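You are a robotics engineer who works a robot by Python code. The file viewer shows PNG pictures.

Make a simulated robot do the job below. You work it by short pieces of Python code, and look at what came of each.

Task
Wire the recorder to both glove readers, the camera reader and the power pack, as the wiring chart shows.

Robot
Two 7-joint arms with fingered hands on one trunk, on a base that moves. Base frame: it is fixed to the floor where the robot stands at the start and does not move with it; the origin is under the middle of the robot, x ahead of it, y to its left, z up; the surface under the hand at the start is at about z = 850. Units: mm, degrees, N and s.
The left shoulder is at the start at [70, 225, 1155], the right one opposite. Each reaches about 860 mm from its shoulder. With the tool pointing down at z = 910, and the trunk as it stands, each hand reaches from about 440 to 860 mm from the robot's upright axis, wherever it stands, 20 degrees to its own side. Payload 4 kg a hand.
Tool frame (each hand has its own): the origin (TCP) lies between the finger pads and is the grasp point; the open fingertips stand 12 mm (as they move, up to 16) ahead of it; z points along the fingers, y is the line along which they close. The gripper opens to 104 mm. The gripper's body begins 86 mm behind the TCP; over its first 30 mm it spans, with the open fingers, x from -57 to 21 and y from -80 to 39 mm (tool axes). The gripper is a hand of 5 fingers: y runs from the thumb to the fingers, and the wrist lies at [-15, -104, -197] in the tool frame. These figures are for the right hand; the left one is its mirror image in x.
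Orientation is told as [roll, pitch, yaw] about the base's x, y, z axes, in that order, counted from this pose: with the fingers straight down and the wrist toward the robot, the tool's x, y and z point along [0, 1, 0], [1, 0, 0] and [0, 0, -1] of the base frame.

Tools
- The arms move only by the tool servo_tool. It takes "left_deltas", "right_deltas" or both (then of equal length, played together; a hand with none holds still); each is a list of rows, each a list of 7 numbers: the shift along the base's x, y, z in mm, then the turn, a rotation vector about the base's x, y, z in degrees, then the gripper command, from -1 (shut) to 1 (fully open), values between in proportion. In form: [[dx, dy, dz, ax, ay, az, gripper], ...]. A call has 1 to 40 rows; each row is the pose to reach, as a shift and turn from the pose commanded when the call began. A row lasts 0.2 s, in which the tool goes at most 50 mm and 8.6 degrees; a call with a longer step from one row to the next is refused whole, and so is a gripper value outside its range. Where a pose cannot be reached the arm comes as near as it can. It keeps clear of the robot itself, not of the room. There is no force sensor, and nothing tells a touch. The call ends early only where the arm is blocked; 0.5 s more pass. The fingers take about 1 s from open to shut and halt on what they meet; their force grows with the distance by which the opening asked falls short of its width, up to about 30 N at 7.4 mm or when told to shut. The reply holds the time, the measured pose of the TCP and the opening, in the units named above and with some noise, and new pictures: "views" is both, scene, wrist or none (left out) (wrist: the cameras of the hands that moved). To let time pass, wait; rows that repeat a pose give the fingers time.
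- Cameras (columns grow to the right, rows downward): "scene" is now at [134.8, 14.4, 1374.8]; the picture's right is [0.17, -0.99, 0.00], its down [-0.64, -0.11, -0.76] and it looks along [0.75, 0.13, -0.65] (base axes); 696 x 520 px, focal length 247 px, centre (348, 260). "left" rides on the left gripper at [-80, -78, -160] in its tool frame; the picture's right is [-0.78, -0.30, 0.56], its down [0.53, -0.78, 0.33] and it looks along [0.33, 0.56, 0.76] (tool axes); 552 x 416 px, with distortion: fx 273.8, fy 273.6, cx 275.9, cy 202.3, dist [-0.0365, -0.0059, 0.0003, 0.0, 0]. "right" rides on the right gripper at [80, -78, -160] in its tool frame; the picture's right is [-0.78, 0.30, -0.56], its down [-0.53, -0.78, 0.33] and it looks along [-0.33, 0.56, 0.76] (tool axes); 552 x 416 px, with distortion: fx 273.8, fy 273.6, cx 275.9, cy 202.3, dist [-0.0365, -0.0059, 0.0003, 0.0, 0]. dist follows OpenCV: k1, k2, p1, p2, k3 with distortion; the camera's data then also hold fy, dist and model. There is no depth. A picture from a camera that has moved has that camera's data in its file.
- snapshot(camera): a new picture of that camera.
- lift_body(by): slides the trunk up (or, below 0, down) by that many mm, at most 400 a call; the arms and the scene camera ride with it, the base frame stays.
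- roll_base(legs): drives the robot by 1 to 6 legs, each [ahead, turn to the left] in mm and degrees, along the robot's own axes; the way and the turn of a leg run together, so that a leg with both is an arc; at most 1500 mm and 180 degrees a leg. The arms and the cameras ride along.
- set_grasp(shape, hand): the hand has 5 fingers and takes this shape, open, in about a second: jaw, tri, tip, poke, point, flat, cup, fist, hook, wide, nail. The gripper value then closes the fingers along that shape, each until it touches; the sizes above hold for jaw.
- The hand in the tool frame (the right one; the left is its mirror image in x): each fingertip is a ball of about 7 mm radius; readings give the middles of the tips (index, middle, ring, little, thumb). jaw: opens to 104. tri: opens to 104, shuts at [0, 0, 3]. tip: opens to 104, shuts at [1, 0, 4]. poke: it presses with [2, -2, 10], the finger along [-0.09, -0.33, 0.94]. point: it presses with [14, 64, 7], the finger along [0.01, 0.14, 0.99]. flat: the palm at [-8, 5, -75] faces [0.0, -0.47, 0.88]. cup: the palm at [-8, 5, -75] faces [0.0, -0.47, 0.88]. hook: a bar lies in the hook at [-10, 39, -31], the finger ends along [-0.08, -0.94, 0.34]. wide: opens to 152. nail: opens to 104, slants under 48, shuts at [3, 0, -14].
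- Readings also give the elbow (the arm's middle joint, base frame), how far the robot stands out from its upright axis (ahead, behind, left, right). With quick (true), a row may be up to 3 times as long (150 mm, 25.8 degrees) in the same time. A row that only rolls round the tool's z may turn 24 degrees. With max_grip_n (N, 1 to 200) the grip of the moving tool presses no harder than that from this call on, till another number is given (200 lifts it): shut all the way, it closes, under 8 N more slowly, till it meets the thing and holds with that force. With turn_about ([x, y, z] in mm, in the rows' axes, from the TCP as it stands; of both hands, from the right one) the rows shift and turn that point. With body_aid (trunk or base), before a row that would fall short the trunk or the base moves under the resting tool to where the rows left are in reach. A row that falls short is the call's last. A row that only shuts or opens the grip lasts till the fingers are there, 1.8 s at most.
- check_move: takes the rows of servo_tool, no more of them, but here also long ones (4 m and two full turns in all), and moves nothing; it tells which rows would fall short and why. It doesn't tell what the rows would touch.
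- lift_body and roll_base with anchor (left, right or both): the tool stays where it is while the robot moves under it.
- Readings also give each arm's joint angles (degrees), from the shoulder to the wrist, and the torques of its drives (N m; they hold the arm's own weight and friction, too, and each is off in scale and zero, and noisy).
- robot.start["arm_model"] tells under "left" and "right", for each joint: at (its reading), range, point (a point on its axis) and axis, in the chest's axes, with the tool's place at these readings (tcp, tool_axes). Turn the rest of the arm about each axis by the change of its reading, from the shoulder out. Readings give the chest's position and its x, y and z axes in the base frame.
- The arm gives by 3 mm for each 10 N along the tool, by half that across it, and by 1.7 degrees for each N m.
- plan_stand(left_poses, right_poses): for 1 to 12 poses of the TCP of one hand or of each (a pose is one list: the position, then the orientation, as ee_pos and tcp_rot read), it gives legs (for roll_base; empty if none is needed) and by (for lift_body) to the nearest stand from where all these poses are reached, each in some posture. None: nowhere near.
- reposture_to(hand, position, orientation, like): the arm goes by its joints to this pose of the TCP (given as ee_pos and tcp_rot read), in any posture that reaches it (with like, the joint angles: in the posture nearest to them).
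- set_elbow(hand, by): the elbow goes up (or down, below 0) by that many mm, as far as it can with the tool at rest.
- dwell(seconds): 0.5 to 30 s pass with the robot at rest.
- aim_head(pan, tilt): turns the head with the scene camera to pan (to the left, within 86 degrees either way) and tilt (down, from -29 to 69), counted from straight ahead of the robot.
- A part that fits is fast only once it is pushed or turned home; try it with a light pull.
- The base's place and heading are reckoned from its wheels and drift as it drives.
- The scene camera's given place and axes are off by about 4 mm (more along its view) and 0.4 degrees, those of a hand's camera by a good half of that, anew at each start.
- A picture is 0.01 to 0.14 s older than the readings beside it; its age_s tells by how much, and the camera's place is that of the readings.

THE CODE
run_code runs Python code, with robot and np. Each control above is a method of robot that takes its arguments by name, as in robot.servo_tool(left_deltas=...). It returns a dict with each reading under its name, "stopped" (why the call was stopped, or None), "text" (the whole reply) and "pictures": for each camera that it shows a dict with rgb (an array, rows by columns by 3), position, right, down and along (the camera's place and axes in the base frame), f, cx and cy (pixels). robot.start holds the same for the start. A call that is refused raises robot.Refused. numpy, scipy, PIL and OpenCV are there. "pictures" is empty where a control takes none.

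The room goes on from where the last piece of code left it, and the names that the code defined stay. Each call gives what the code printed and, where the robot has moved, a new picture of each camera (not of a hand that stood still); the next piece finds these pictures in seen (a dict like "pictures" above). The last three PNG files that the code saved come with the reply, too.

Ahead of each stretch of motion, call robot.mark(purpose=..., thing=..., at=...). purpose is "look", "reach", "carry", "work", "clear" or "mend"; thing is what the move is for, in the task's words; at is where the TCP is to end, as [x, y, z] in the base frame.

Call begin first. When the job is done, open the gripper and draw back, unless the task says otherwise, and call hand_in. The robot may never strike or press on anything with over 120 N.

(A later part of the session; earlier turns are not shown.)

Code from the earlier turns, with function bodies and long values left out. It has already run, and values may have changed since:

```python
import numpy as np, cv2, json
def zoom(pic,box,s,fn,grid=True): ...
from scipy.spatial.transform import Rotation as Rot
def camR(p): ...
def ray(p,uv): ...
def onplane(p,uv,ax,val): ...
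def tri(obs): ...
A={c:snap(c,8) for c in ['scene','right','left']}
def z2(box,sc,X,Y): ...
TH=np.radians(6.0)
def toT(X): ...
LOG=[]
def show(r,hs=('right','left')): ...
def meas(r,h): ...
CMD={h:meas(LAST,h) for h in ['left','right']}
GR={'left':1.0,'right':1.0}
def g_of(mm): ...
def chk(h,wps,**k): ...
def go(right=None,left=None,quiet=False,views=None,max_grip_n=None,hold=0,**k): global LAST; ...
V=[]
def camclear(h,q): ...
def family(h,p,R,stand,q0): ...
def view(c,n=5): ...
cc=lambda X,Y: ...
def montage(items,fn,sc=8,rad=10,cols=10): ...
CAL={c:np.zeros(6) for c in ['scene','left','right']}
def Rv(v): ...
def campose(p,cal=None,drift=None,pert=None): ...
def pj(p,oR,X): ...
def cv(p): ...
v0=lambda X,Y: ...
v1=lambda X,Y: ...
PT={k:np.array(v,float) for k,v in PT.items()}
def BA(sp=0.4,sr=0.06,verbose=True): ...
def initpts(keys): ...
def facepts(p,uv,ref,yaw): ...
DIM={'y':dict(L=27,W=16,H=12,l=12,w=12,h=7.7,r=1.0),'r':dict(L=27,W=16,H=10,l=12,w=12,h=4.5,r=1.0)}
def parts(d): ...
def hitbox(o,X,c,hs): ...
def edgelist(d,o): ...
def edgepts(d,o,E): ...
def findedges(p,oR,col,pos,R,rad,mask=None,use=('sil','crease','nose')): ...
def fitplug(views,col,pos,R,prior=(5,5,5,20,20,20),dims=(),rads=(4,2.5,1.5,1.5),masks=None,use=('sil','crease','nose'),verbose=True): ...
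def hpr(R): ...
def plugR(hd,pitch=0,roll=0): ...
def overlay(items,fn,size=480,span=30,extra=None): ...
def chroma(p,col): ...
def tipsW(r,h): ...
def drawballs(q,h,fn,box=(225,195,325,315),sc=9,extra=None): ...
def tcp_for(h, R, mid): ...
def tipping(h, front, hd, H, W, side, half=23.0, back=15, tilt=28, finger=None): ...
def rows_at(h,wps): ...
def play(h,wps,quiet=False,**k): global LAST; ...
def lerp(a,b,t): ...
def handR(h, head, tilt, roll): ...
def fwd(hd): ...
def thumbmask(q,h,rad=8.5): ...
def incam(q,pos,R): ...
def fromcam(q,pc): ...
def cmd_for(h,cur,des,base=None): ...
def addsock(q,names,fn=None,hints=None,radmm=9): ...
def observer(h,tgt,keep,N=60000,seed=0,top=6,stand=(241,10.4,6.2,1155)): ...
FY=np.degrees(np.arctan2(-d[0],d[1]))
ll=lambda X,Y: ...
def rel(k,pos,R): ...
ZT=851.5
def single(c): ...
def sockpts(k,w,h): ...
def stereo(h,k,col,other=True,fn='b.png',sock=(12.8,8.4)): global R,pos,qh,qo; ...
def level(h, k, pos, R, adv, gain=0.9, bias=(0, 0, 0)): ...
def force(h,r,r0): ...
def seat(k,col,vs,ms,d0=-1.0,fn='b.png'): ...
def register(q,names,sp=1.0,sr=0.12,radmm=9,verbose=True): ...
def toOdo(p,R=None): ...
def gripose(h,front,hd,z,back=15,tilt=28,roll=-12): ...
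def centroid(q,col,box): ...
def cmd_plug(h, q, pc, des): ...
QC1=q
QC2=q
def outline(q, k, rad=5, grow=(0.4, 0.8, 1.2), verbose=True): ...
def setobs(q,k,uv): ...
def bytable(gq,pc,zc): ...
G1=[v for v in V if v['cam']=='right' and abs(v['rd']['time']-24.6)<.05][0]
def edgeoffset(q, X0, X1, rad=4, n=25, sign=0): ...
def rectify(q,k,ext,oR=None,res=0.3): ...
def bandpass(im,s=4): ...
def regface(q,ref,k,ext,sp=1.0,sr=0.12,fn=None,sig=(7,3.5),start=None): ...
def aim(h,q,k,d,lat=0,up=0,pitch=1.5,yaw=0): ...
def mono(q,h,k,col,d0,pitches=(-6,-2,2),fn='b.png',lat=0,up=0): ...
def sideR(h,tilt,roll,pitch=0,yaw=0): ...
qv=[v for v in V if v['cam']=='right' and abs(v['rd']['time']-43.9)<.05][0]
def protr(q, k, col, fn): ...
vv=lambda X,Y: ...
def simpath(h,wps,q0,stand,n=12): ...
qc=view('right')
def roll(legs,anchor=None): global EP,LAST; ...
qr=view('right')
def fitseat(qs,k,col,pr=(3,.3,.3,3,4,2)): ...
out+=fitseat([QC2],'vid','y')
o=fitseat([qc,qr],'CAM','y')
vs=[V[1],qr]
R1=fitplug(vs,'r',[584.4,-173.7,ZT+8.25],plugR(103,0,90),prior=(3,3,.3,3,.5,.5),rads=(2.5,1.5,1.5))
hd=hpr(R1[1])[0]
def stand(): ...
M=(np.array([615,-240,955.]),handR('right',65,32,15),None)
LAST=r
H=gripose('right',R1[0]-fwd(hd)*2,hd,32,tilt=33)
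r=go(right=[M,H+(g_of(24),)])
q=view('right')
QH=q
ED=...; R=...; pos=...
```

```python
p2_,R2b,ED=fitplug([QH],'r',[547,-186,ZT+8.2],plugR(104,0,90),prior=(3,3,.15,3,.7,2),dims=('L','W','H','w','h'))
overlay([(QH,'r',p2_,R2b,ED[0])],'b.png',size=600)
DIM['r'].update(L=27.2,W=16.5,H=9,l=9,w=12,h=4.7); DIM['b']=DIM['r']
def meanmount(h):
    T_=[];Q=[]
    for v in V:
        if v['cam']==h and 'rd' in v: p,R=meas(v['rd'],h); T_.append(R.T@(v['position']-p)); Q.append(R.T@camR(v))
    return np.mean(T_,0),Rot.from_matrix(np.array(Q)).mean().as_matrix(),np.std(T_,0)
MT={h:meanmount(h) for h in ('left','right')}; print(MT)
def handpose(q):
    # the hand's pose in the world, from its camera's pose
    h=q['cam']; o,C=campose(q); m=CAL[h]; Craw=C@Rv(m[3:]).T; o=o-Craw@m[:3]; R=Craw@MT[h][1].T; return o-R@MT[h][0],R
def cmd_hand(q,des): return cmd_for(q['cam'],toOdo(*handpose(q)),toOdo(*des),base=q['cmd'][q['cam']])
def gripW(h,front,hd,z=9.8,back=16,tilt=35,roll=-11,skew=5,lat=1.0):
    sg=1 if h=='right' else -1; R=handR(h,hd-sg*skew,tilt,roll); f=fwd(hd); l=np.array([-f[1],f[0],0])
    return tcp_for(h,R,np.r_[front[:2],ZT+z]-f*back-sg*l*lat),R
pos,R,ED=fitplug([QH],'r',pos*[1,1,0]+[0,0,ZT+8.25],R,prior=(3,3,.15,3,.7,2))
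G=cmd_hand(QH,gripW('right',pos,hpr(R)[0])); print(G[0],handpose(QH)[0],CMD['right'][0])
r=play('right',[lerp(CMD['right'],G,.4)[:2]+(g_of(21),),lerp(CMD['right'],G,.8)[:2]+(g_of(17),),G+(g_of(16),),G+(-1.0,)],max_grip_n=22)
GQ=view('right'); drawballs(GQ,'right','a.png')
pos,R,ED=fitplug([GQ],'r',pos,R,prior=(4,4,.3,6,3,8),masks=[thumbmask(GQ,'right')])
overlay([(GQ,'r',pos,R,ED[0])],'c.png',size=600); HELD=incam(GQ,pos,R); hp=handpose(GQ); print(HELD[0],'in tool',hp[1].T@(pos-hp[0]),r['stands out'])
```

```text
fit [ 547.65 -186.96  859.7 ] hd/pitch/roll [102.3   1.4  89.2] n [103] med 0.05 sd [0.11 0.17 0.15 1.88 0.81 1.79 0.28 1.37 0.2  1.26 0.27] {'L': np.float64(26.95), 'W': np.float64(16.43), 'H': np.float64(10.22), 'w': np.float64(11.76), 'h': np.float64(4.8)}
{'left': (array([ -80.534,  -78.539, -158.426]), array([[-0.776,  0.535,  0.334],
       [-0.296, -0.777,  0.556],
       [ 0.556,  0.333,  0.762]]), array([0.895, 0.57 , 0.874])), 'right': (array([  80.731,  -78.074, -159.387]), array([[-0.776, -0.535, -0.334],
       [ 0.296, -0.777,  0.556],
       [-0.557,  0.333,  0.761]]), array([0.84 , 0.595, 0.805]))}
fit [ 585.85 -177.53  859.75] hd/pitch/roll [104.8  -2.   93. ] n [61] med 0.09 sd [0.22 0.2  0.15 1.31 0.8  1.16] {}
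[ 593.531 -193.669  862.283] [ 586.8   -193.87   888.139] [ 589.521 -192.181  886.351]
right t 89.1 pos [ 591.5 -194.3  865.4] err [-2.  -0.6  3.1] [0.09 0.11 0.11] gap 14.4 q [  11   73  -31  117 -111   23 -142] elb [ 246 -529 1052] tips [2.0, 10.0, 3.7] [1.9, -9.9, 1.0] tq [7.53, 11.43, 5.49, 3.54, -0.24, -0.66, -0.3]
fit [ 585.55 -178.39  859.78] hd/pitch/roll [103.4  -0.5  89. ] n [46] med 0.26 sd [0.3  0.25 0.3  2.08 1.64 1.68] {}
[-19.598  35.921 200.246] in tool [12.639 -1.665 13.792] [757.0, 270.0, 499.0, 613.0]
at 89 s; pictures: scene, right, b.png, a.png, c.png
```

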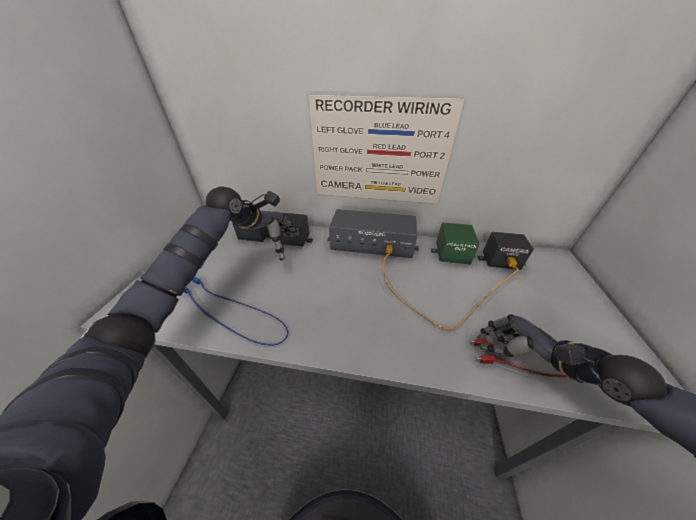

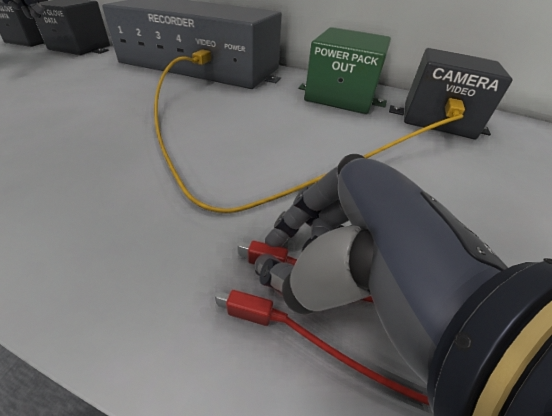

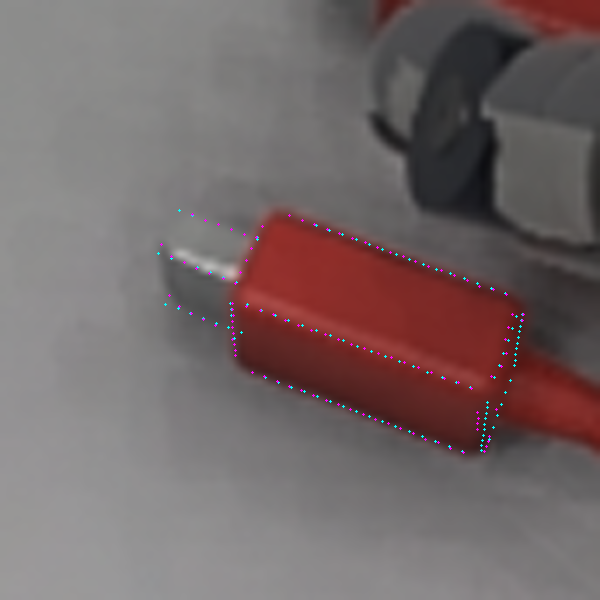

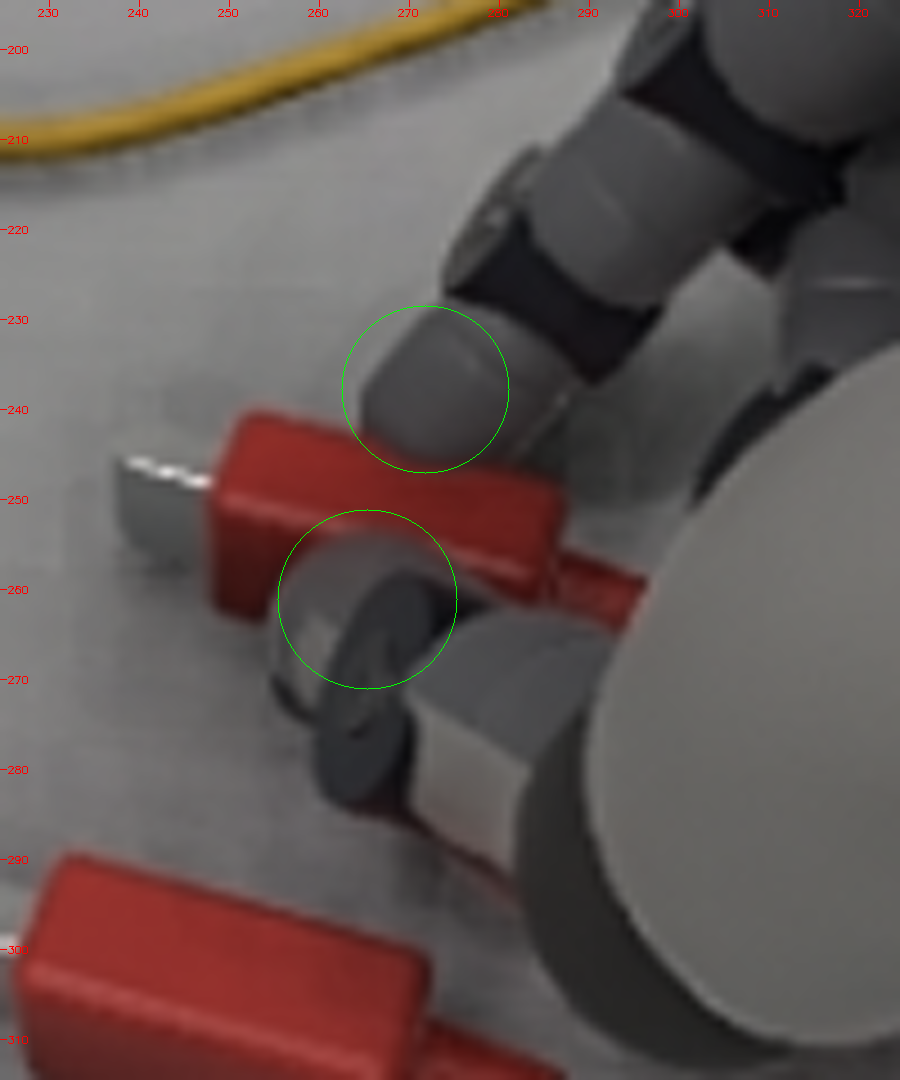

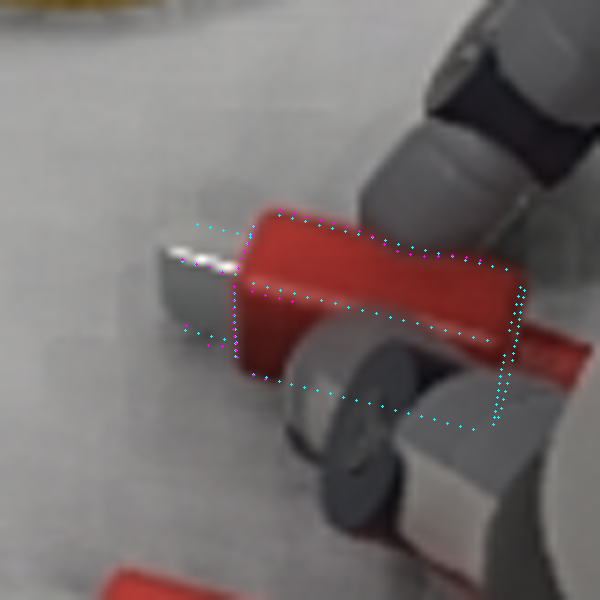

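```python
DIM['r'].update(L=27,W=16.5,H=10,l=8.5,w=12,h=4.7)
addsock(QH,['p1','p2','p3','p4','pow','PP'])
def TW(u,v,z): return np.array([u*np.cos(TH)-v*np.sin(TH),u*np.sin(TH)+v*np.cos(TH),z])
cur=fromcam(GQ,HELD)
W=[cmd_plug('right',GQ,HELD,d)+(None,) for d in [(cur[0]+[3,6,32],plugR(98,0,95)),(TW(600,-110,945),plugR(55,0,135)),(TW(605,85,925),plugR(FY+3,0,178))]]
q=simpath('right',W,LAST['right_joint angles'],stand()); chk('right',W)
robot.mark(purpose='carry',thing='red lead, plug to recorder port 2',at=cmd_plug('right',GQ,HELD,(PT['p2'],plugR(FY,0,180)))[0].tolist())
r=go(right=W); print(r['stands out'])
sc=view('scene'); zoom(sc,(340,230,600,400),5,'a.png')
```

```text
p1 pred [146.2  47. ] seen [144.7  47.7]
p2 pred [163.4  51.4] seen [161.8  51.8]
p3 pred [181.3  56.1] seen [179.8  56.4]
p4 pred [200.3  61.1] seen [198.9  61.3]
pow pred [251.7  75. ] seen [250.4  74.9]
PP pred [350.8 102.7] seen [349.7 102. ]
  q [  15.   71.  -27.  121. -119.   38. -126.] err 0.1 elbow [ 198. -549. 1045.] v range -551.0 -549.0 cam 107
  q [  45.   35.  -36.  117. -127.  101.  -64.] err 0.0 elbow [ 357. -418.  968.] v range -542.0 -418.0 cam 107
  q [  30.    3.  -39.  112. -152.   90.   -7.] err 0.0 elbow [ 325. -242.  874.] v range -405.0 -242.0 cam 107
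19 rows: every row is in reach
right fingertips at the last pose, as now bent (base frame): [[580.0, 143.0, 914.0], [545.0, 97.0, 938.0], [527.0, 99.0, 942.0], [515.0, 99.0, 943.0], [579.0, 145.0, 933.0]]
right t 93.9 pos [576.9 141.1 926.2] err [-0.5 -2.7  2.9] [ 0.08 -0.09  0.27] gap 11.1 q [  38   12  -49  112 -144   83    4] elb [ 392 -252  909]
[758.0, 270.0, 499.0, 350.0]
at 94 s; pictures: scene, right, a.png
```

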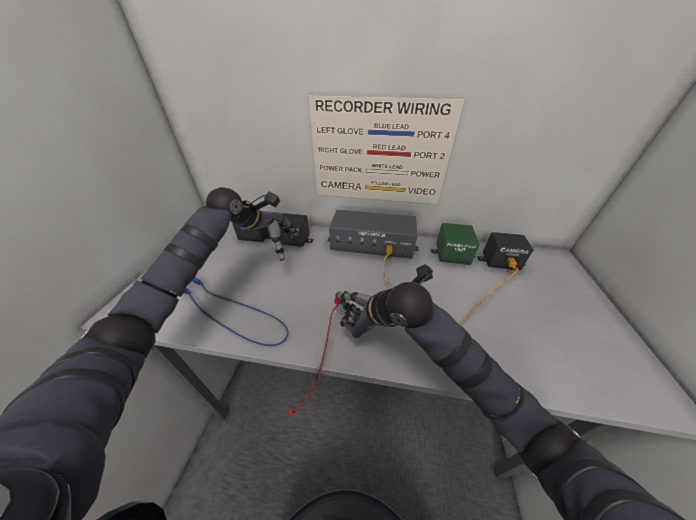

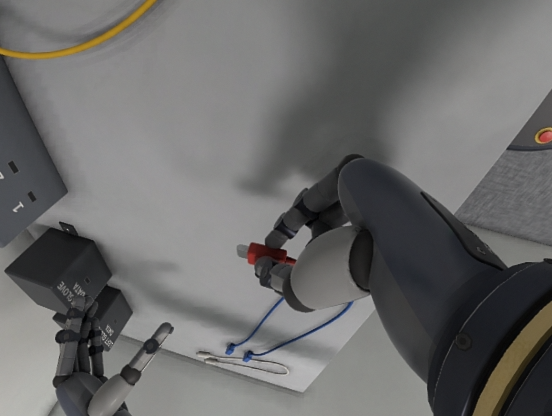

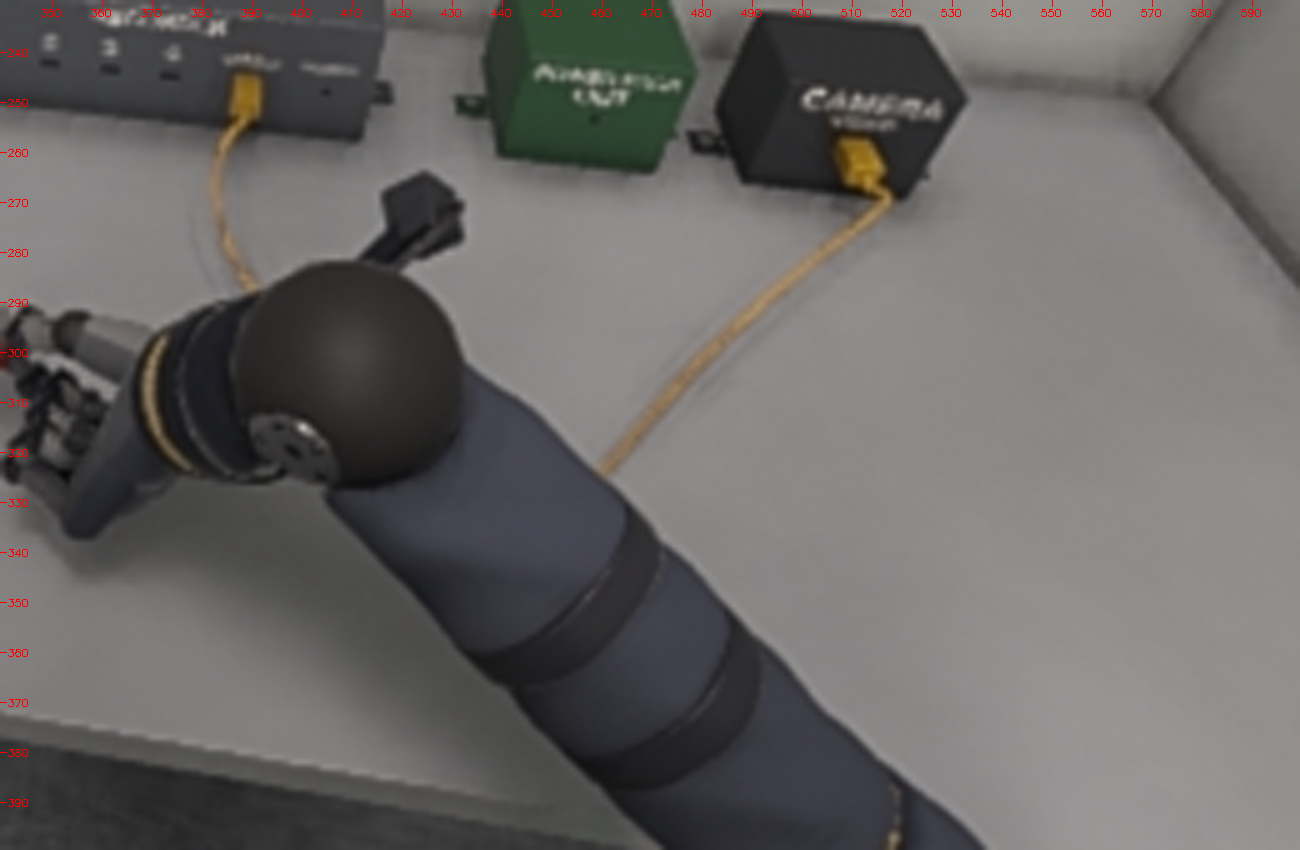

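```python
qr=view('right')
zoom(sc,(260,280,380,430),7,'a.png')
pos,R=fromcam(qr,HELD); pos,R,ED=fitplug([qr],'r',pos,R,prior=(2,2,2,6,6,6),masks=[thumbmask(qr,'right')]); print(toT(pos),incam(qr,pos,R)[0])
overlay([(qr,'r',pos,R,ED[0])],'b.png',size=600)
s_=cv(sc)
print('cord at the edge',toT(onplane(s_,(319,369),2,ZT)))
o,v=ray(s_,(293,412))
for z in (500,550,600,650): print(z,toT(o+v*(z-o[2])/v[2]).round())
# length of the lead from the first picture
pts=[(456,305.5),(462,307),(468,309),(475,309.5),(485,308),(495,306),(505,305),(515,305),(524,306.5),(532,310),(537,315),(537,319),(532,322.5),(522,325),(510,325.7),(497,324.7),(485,322.5),(474,320),(462,318)]
X=np.array([onplane(cv(A['scene']),p,2,ZT+3) for p in pts]); print('cord length',np.linalg.norm(np.diff(X,axis=0),axis=1).sum())
```

```text
fit [592.98 146.68 925.15] hd/pitch/roll [  8.6   1.4 169. ] n [57] med 0.09 sd [0.18 1.11 0.77 1.38 1.14 1.54] {}
[605.066  83.893 925.149] [-19.729  36.463 199.748]
cord at the edge [448.446 102.206 851.5  ]
500 [460. 218. 500.]
550 [446. 205. 550.]
600 [432. 193. 600.]
650 [417. 180. 650.]
cord length 428.91442932967897
at 97 s; pictures: a.png, b.png
```

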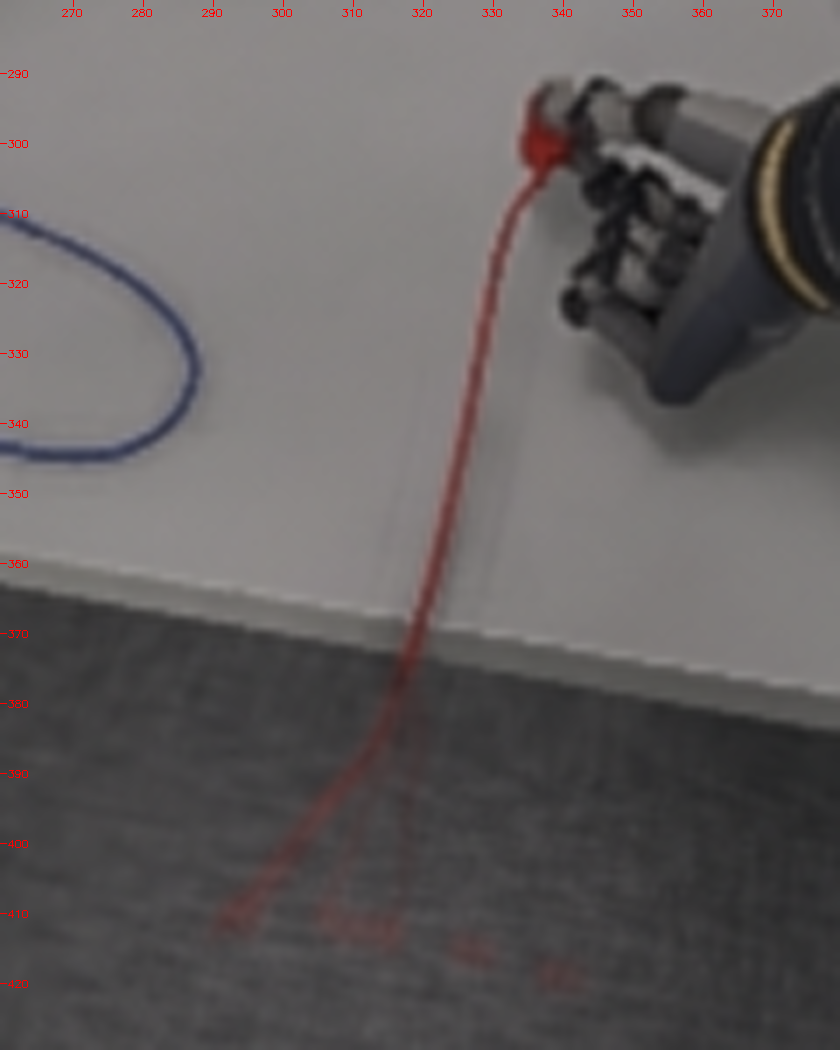

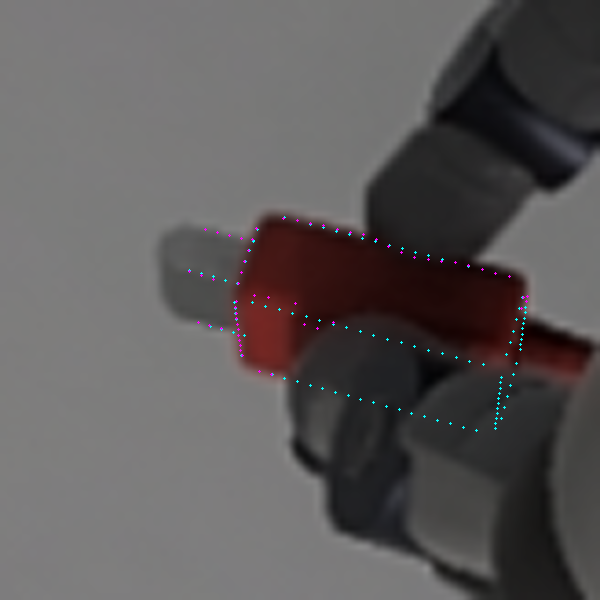

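```python
HELD=incam(qr,pos,R); QR0=qr
Rp=plugR(FY+3,0,169)
W=[cmd_plug('right',qr,HELD,d)+(None,) for d in [(TW(545,75,1030),Rp),(TW(512,62,1150),Rp),(TW(510,50,1345),Rp)]]
q=simpath('right',W,LAST['right_joint angles'],stand()); chk('right',W)
```

```text
q [  46.    8.  -46.  127. -140.  102.   15.] err 0.3 elbow [ 394. -269.  937.] v range -291.0 -269.0 cam 102
  q [  67.    4.  -39.  128. -121.  115.   30.] err 0.2 elbow [ 457. -246. 1039.] v range -265.0 -235.0 cam 87
  q [101.   5. -32. 103. -98. 115.  33.] err 0.0 elbow [ 469. -253. 1235.] v range -253.0 -247.0 cam 84
14 rows: every row is in reach
right fingertips at the last pose, as now bent (base frame): [[488.0, 99.0, 1333.0], [453.0, 51.0, 1357.0], [435.0, 53.0, 1358.0], [422.0, 53.0, 1359.0], [488.0, 103.0, 1354.0]]
at 99 s; pictures: scene
```

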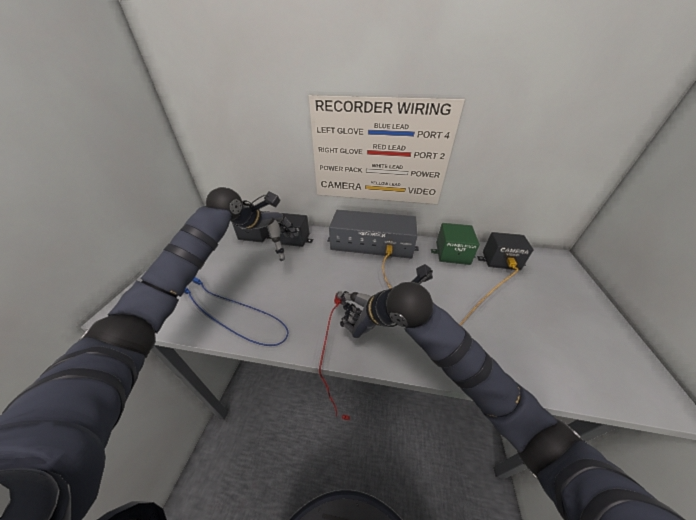

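```python
robot.mark(purpose='mend',thing='red lead (lift its free plug back over the table)',at=W[-1][0].tolist())
r=go(right=W,v=30); print(r['stands out'])
for i in range(4):
    p=single('scene'); c=chroma(p,'r'); c=c.copy(); c[:200]=0; yy,xx=np.nonzero(c>0.55); print(len(yy),yy.max() if len(yy) else None,xx[yy.argmax()] if len(yy) else None)
pl=single('left'); zoom(pl,(0,0,552,416),1,'a.png',grid=False)
```

```text
right t 103.1 pos [ 486.3   99.5 1342.9] err [-0.3 -0.5  0.2] [ 0.02 -0.01  0.02] gap 0.0 q [111  16 -48 103 -85  99  34] elb [ 472 -270 1287]
[758.0, 270.0, 499.0, 377.0]
205 502 284
188 511 282
198 513 277
212 519 272
at 103 s; pictures: scene, right, a.png
```

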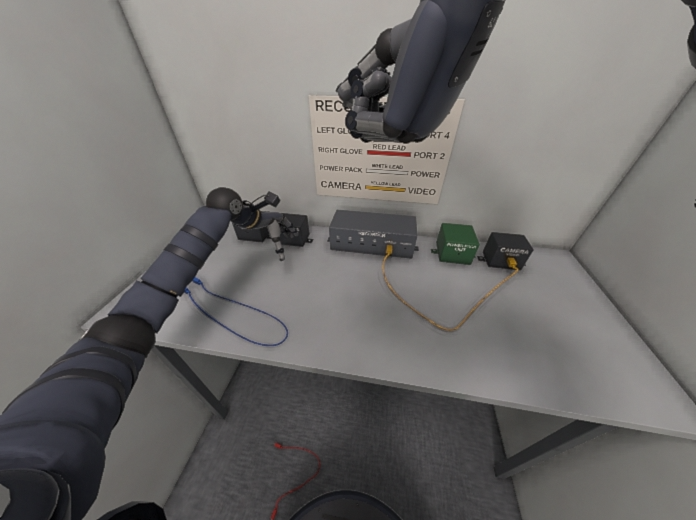

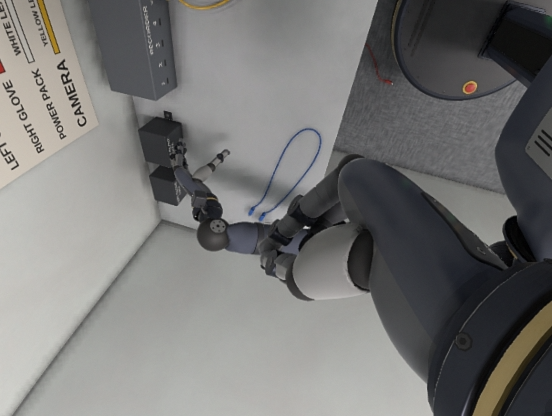

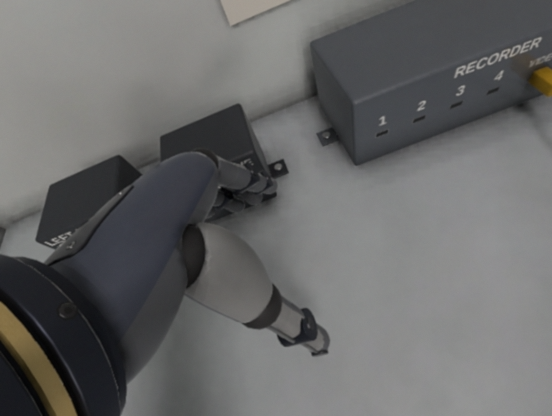

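```python
robot.mark(purpose='mend',thing='red lead (fallen to the floor)',at=[400,300,20])
r=robot.aim_head(pan=20,tilt=66); LAST=r; show(r); print(r['stands out'])
for l in LOG[-4:]: print(l[1]['time'],l[1]['right_finger_gap'],l[1]['right_fingertips'][0],l[1]['right_fingertips'][4])
sc=view('scene'); qr=view('right')
zoom(sc,(240,240,420,440),5,'a.png'); zoom(qr,(340,0,500,130),7,'b.png')
```

```text
t 104.7 stopped None base [75.7, -11.6, 6.4] chest [77.8, -6.9, 1155.6]
right [486.3, 99.5, 1342.9] [25.2, 77.7, -90.5] gap 0.0 q [111.2, 16.6, -47.7, 103.3, -85.2, 98.5, 34.0] elb [473.2, -272.1, 1285.3] 
   tips [[1.9, 3.1, 3.3], [-7.4, -3.0, -58.5], [-24.5, -3.7, -65.4], [-36.9, -6.0, -70.6], [-4.2, -2.9, 1.4]] tq [14.03, 0.85, 4.73, -1.08, -0.4, -0.65, -0.18]
left [724.5, 349.4, 939.3] [-19.9, 0.0, 8.2] gap 103.7 q [52.9, 38.4, -29.8, 77.6, 56.5, -72.0, 24.2] elb [320.4, 443.8, 1010.0] 
   tips [[-6.1, 58.1, 3.1], [11.7, 59.1, 4.3], [27.5, 59.8, -0.3], [42.9, 57.0, -18.6], [-0.1, -59.5, 1.7]] tq [17.58, 4.15, 5.66, 4.04, 0.07, 0.89, -0.06]
[758.0, 270.0, 499.0, 377.0]
87.4 23.9 [-0.4, 19.8, 4.2] [-0.4, -20.3, 3.8]
89.1 14.4 [2.0, 10.0, 3.7] [1.9, -9.9, 1.0]
93.9 11.1 [0.3, 9.9, 2.7] [1.2, -11.1, 2.7]
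103.1 0.0 [1.3, 7.3, 5.7] [-0.9, -6.7, 2.7]
at 105 s; pictures: scene, a.png, b.png
```

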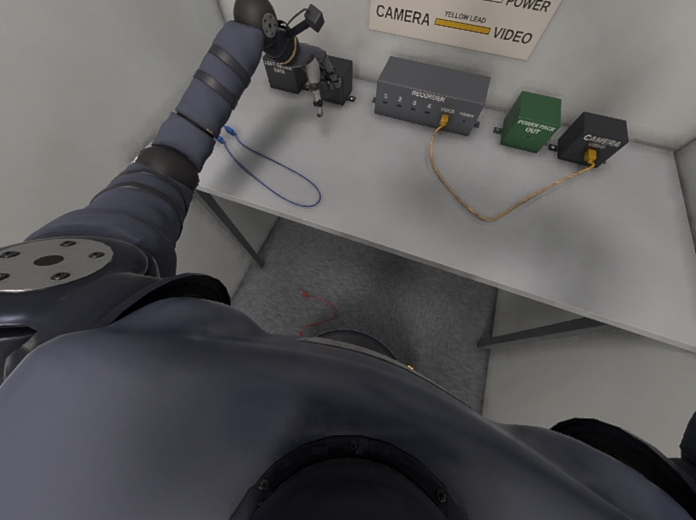

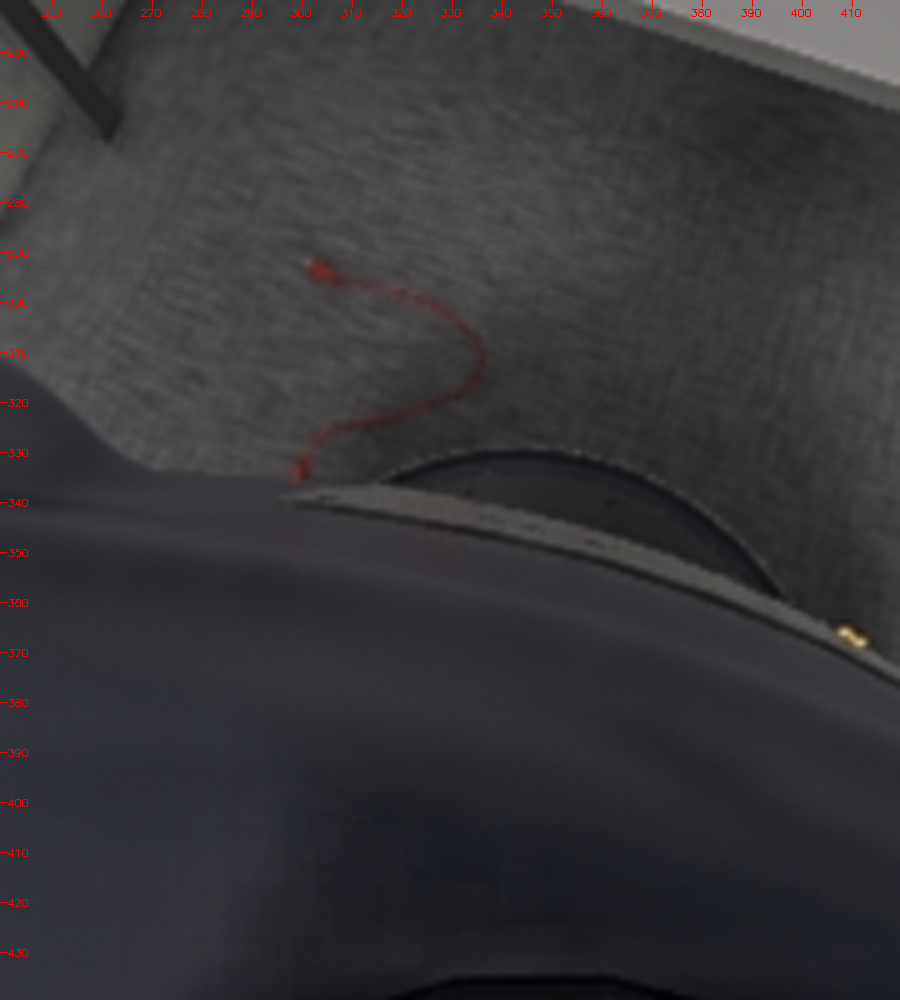

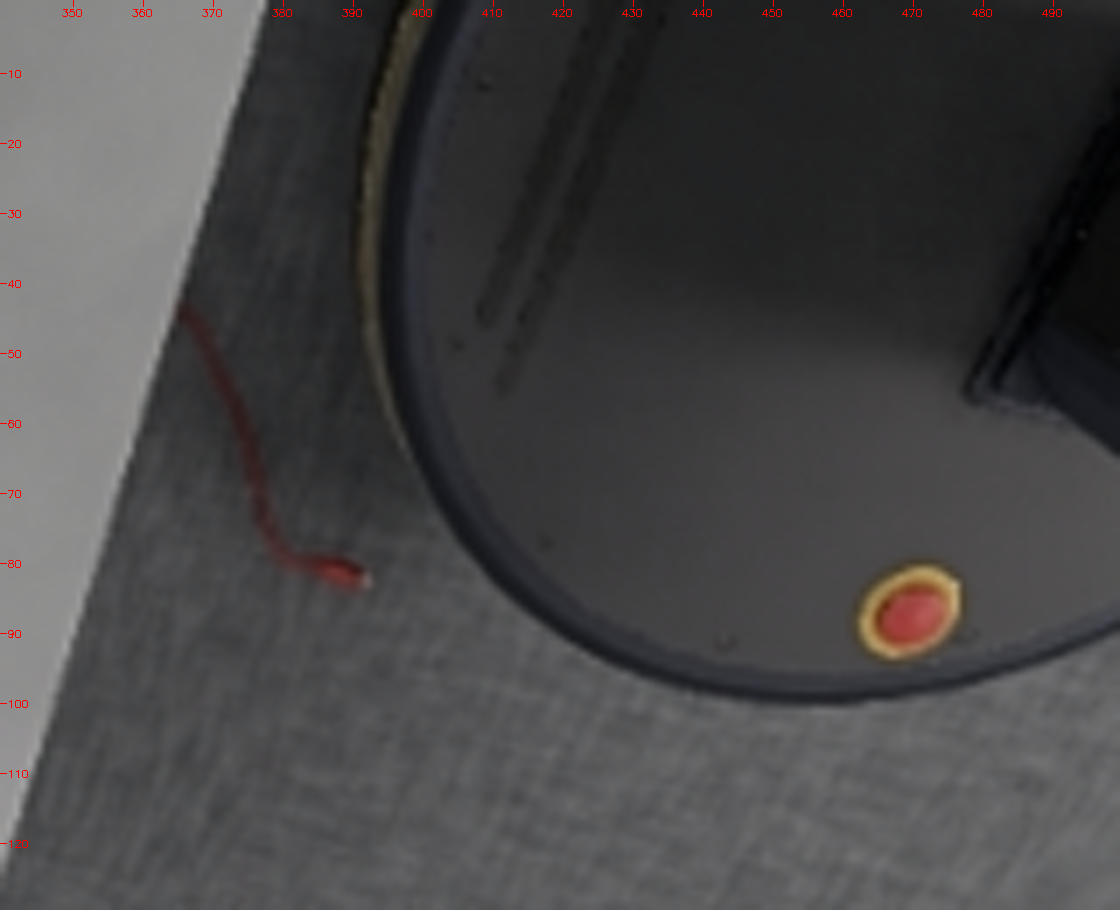

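```python
s_=cv(sc); zz=lambda X,Y:z2((240,240),5,X,Y)
for nm,uv in dict(A_nose=zz(309,263),A_mid=zz(322,271),A_tail=zz(338,281),apex=zz(482,360),c2=zz(400,415),c3=zz(320,437),B_tail=zz(305,458),B_mid=zz(301,470)).items(): print(nm,toT(onplane(s_,uv,2,6)).round())
zr=lambda X,Y:z2((340,0),7,X,Y)
for nm,uv in dict(B_nose=zr(368,581),B_mid=zr(345,573),B_tail=zr(318,567)).items(): print(nm,toT(onplane(cv(qr),uv,2,6)).round())
print(toT(tri([(s_,zz(301,470)),(cv(qr),zr(345,573))])[0]))
print(LAST['trunk travel left (down, up)'],toT(LAST['chest position']),sc['position'])
# what lies behind the robot
zoom(V[4],(160,0,440,150),5,'a.png'); zoom(V[7],(160,0,440,170),5,'b.png')
```

```text
A_nose [462. 383.   6.]
A_mid [459. 366.   6.]
A_tail [454. 344.   6.]
apex [428. 162.   6.]
c2 [343. 223.   6.]
c3 [293. 293.   6.]
B_tail [268. 299.   6.]
B_mid [255. 298.   6.]
B_nose [227. 299.   6.]
B_mid [244. 297.   6.]
B_tail [263. 298.   6.]
[252.153 285.824  53.123]
[-650.0, 290.0] [  76.653  -14.995 1155.6  ] [ 181.    24.8 1342.2]
at 105 s; pictures: a.png, b.png
```

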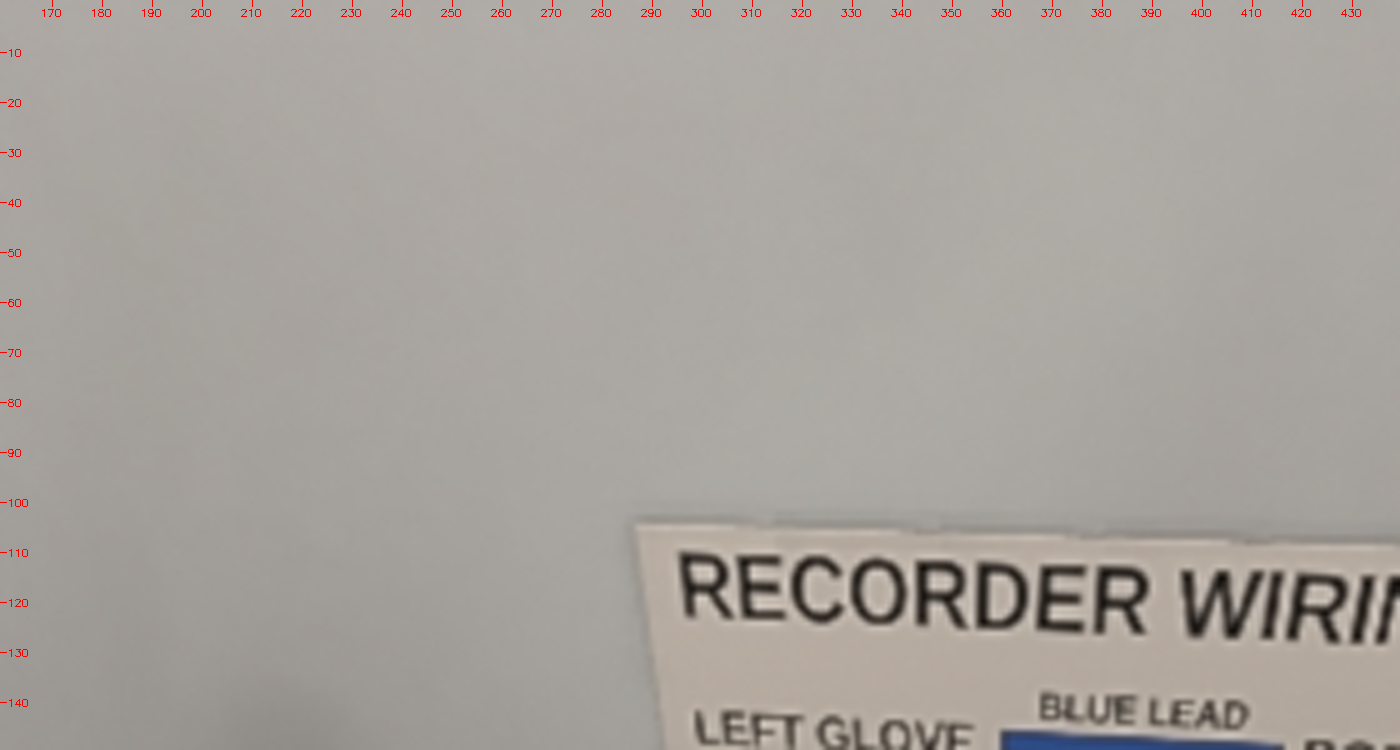

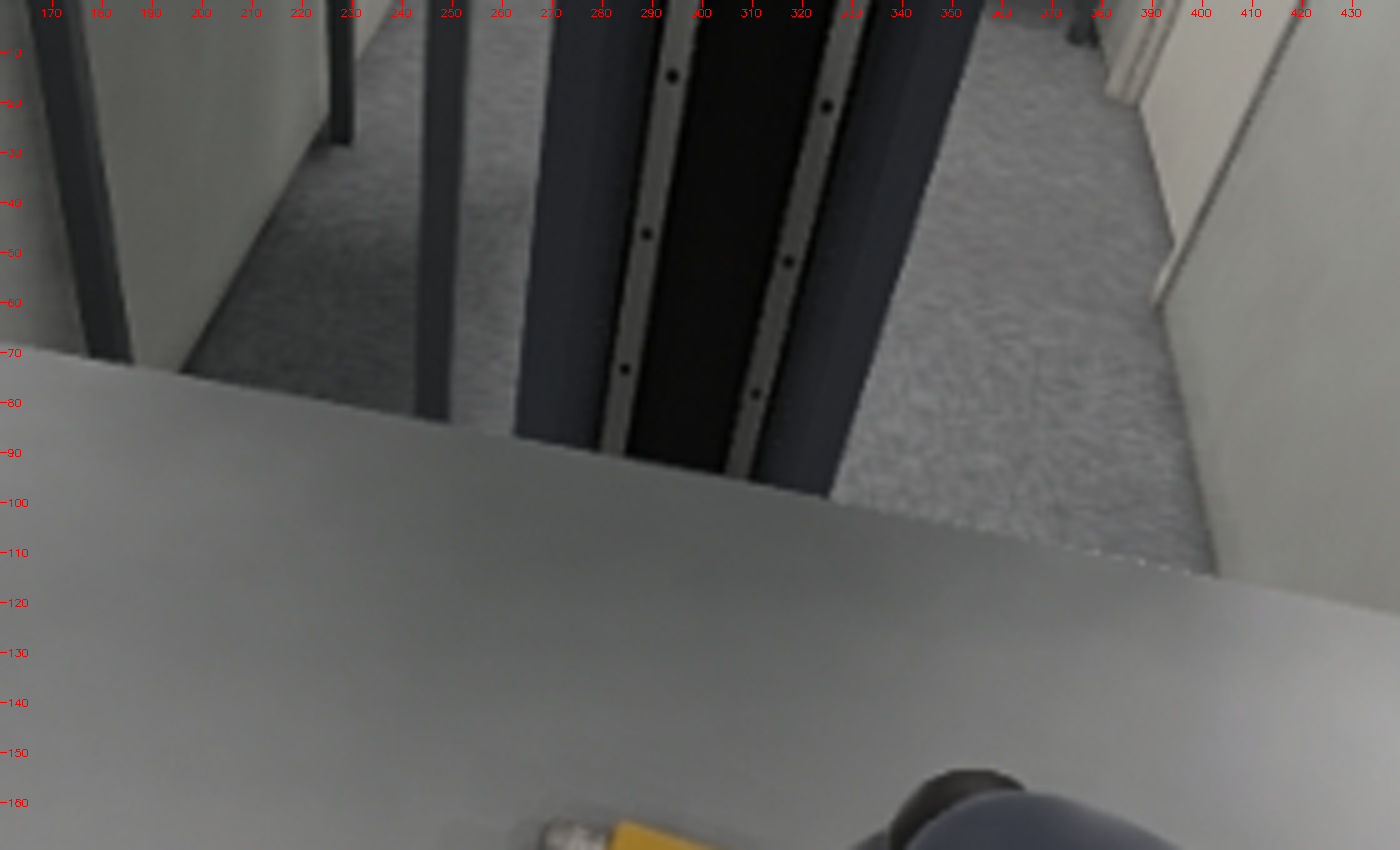

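```python
zoom(G1,(170,0,440,175),5,'a.png')
g=cv(G1); print(g['position'])
for uv in [(228,28),(197,74),(402,114),(391,61)]: print(uv,toT(onplane(cv(V[7]),uv,2,0)).round())
def azim(q,uv):
    o,v=ray(cv(q),uv); return toT(o),toT(v)
for q,uv in [(V[7],(247,50)),(V[7],(179,50)),(V[1],(241,80)),(V[1],(172,60))]:
    o,v=azim(q,uv); print([ (u,round(o[1]+v[1]*(u-o[0])/v[0])) for u in (-200,-400,-600,-800,-1000)],'z at -600',round(o[2]+v[2]*(-600-o[0])/v[0]))
```

```text
[ 772.534   65.314 1026.78 ]
(228, 28) [-1518.  -598.     0.]
(197, 74) [-830. -635.    0.]
(402, 114) [-829.  732.    0.]
(391, 61) [-1512.   735.     0.]
[(-200, -201), (-400, -237), (-600, -273), (-800, -309), (-1000, -345)] z at -600 337
[(-200, -453), (-400, -542), (-600, -630), (-800, -718), (-1000, -807)] z at -600 273
[(-200, -193), (-400, -231), (-600, -269), (-800, -307), (-1000, -344)] z at -600 210
[(-200, -448), (-400, -541), (-600, -634), (-800, -727), (-1000, -820)] z at -600 255
at 105 s; pictures: a.png
```

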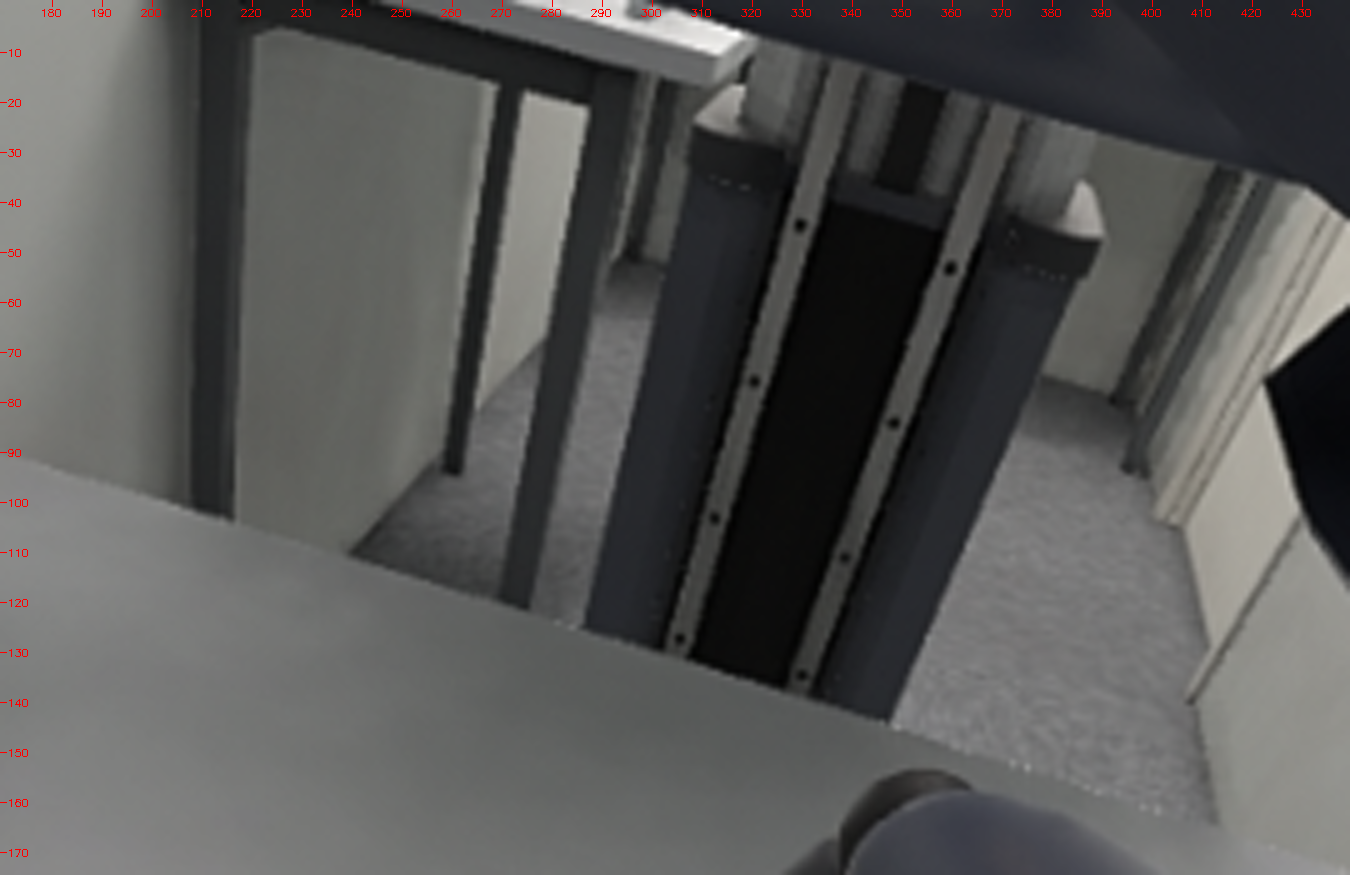

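```python
c=toT(LAST['chest position']); st0=stand()
stB=(st0[0]-150*np.cos(TH),st0[1]-150*np.sin(TH),st0[2],1155.)
LA=(TW(255,330,930),handR('left',186,25,0),None)
saved=CMD['left']; CMD['left']=(saved[0]-TW(150,0,0),saved[1])
q=simpath('left',[(TW(430,330,960),handR('left',230,22,0),None),LA],LAST['left_joint angles'],stB)
for dz in (560,620):
    CMD['left']=(LA[0]-[0,0,dz],LA[1]); print(dz)
    for roll_ in (0,-11):
        q2=simpath('left',[(TW(250,298,12),handR('left',186,30,roll_),None)],q,stB[:3]+(1155.-dz,))
CMD['left']=saved
```

```text
q [ 41.  56. -18.  86.  98. -93. -23.] err 0.0 elbow [ 132.  480. 1023.] v range 419.0 480.0 cam 98
  q [  20.   66.  -12.  104.  115. -108.  -50.] err 0.0 elbow [  59.  510. 1032.] v range 483.0 510.0 cam 63
560
  q [ 19.  35. -34.  53.  84. -90. -89.] err 0.1 elbow [ 98. 392. 339.] v range 392.0 506.0 cam 46
  q [  23.   32.  -32.   39.   89.  -96. -103.] err 0.2 elbow [118. 378. 338.] v range 378.0 506.0 cam 44
620
  q [ 15.  42. -31.  70.  88. -93. -79.] err 0.0 elbow [ 76. 424. 296.] v range 424.0 507.0 cam 44
  q [ 17.  40. -29.  60.  94. -98. -90.] err 0.0 elbow [ 84. 414. 291.] v range 414.0 507.0 cam 33
at 105 s; pictures: none, as the robot has not moved
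```

```python
robot.mark(purpose='mend',thing='red lead (pick it up from the floor)',at=TW(250,298,12).tolist())
r=robot.set_grasp(shape='tip',hand='left'); LAST=r; GR['left']=1.0
r=roll([[-150,0]])
W=[(TW(430,330,960),handR('left',230,22,0),g_of(50)),(TW(255,330,900),handR('left',186,25,0),g_of(40))]
chk('left',W)
r=go(left=W); print(r['stands out'],toT(r['chest position']))
```

```text
t 107.2 stopped None base [-64.9, -25.7, 6.6] chest [-66.1, -23.0, 1156.2]
right [343.5, 84.4, 1341.7] [24.4, 77.7, -91.3] gap 0.0 q [111.2, 16.6, -47.7, 103.3, -85.3, 98.5, 34.0] elb [326.5, -285.0, 1284.4] 
   tips [[1.9, 3.1, 3.3], [-7.4, -3.0, -58.5], [-24.5, -3.7, -65.4], [-36.9, -6.0, -70.6], [-4.2, -2.9, 1.4]] tq [14.48, 0.97, 4.93, -1.33, -0.31, -0.73, -0.23]
left [578.7, 333.8, 937.7] [-19.9, 0.2, 8.3] gap 97.9 q [52.9, 38.4, -29.8, 77.6, 56.5, -72.0, 24.3] elb [173.8, 428.8, 1009.6] 
   tips [[-0.3, 58.4, 1.7], [9.8, -2.7, -46.8], [24.5, -7.1, -55.5], [37.1, -7.7, -61.2], [-0.3, -59.9, 2.0]] tq [18.21, 4.09, 5.79, 3.88, 0.19, 0.74, -0.11]
[752.0, 270.0, 499.0, 377.0]
14 rows: every row is in reach
left fingertips at the last pose, as now bent (base frame): [[222.0, 296.0, 899.0], [245.0, 360.0, 940.0], [262.0, 366.0, 940.0], [275.0, 369.0, 940.0], [210.0, 414.0, 899.0]]
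left t 110.5 pos [216.3 355.4 900.2] err [-2.8  0.6  0.2] [-0.21  0.08  0.1 ] gap 40.9 q [  17   68  -15  104  114 -103  -55] elb [  -4  516 1038]
[482.0, 270.0, 603.0, 377.0] [ -71.288  -16.237 1155.2  ]
at 111 s; pictures: scene, right, left
```

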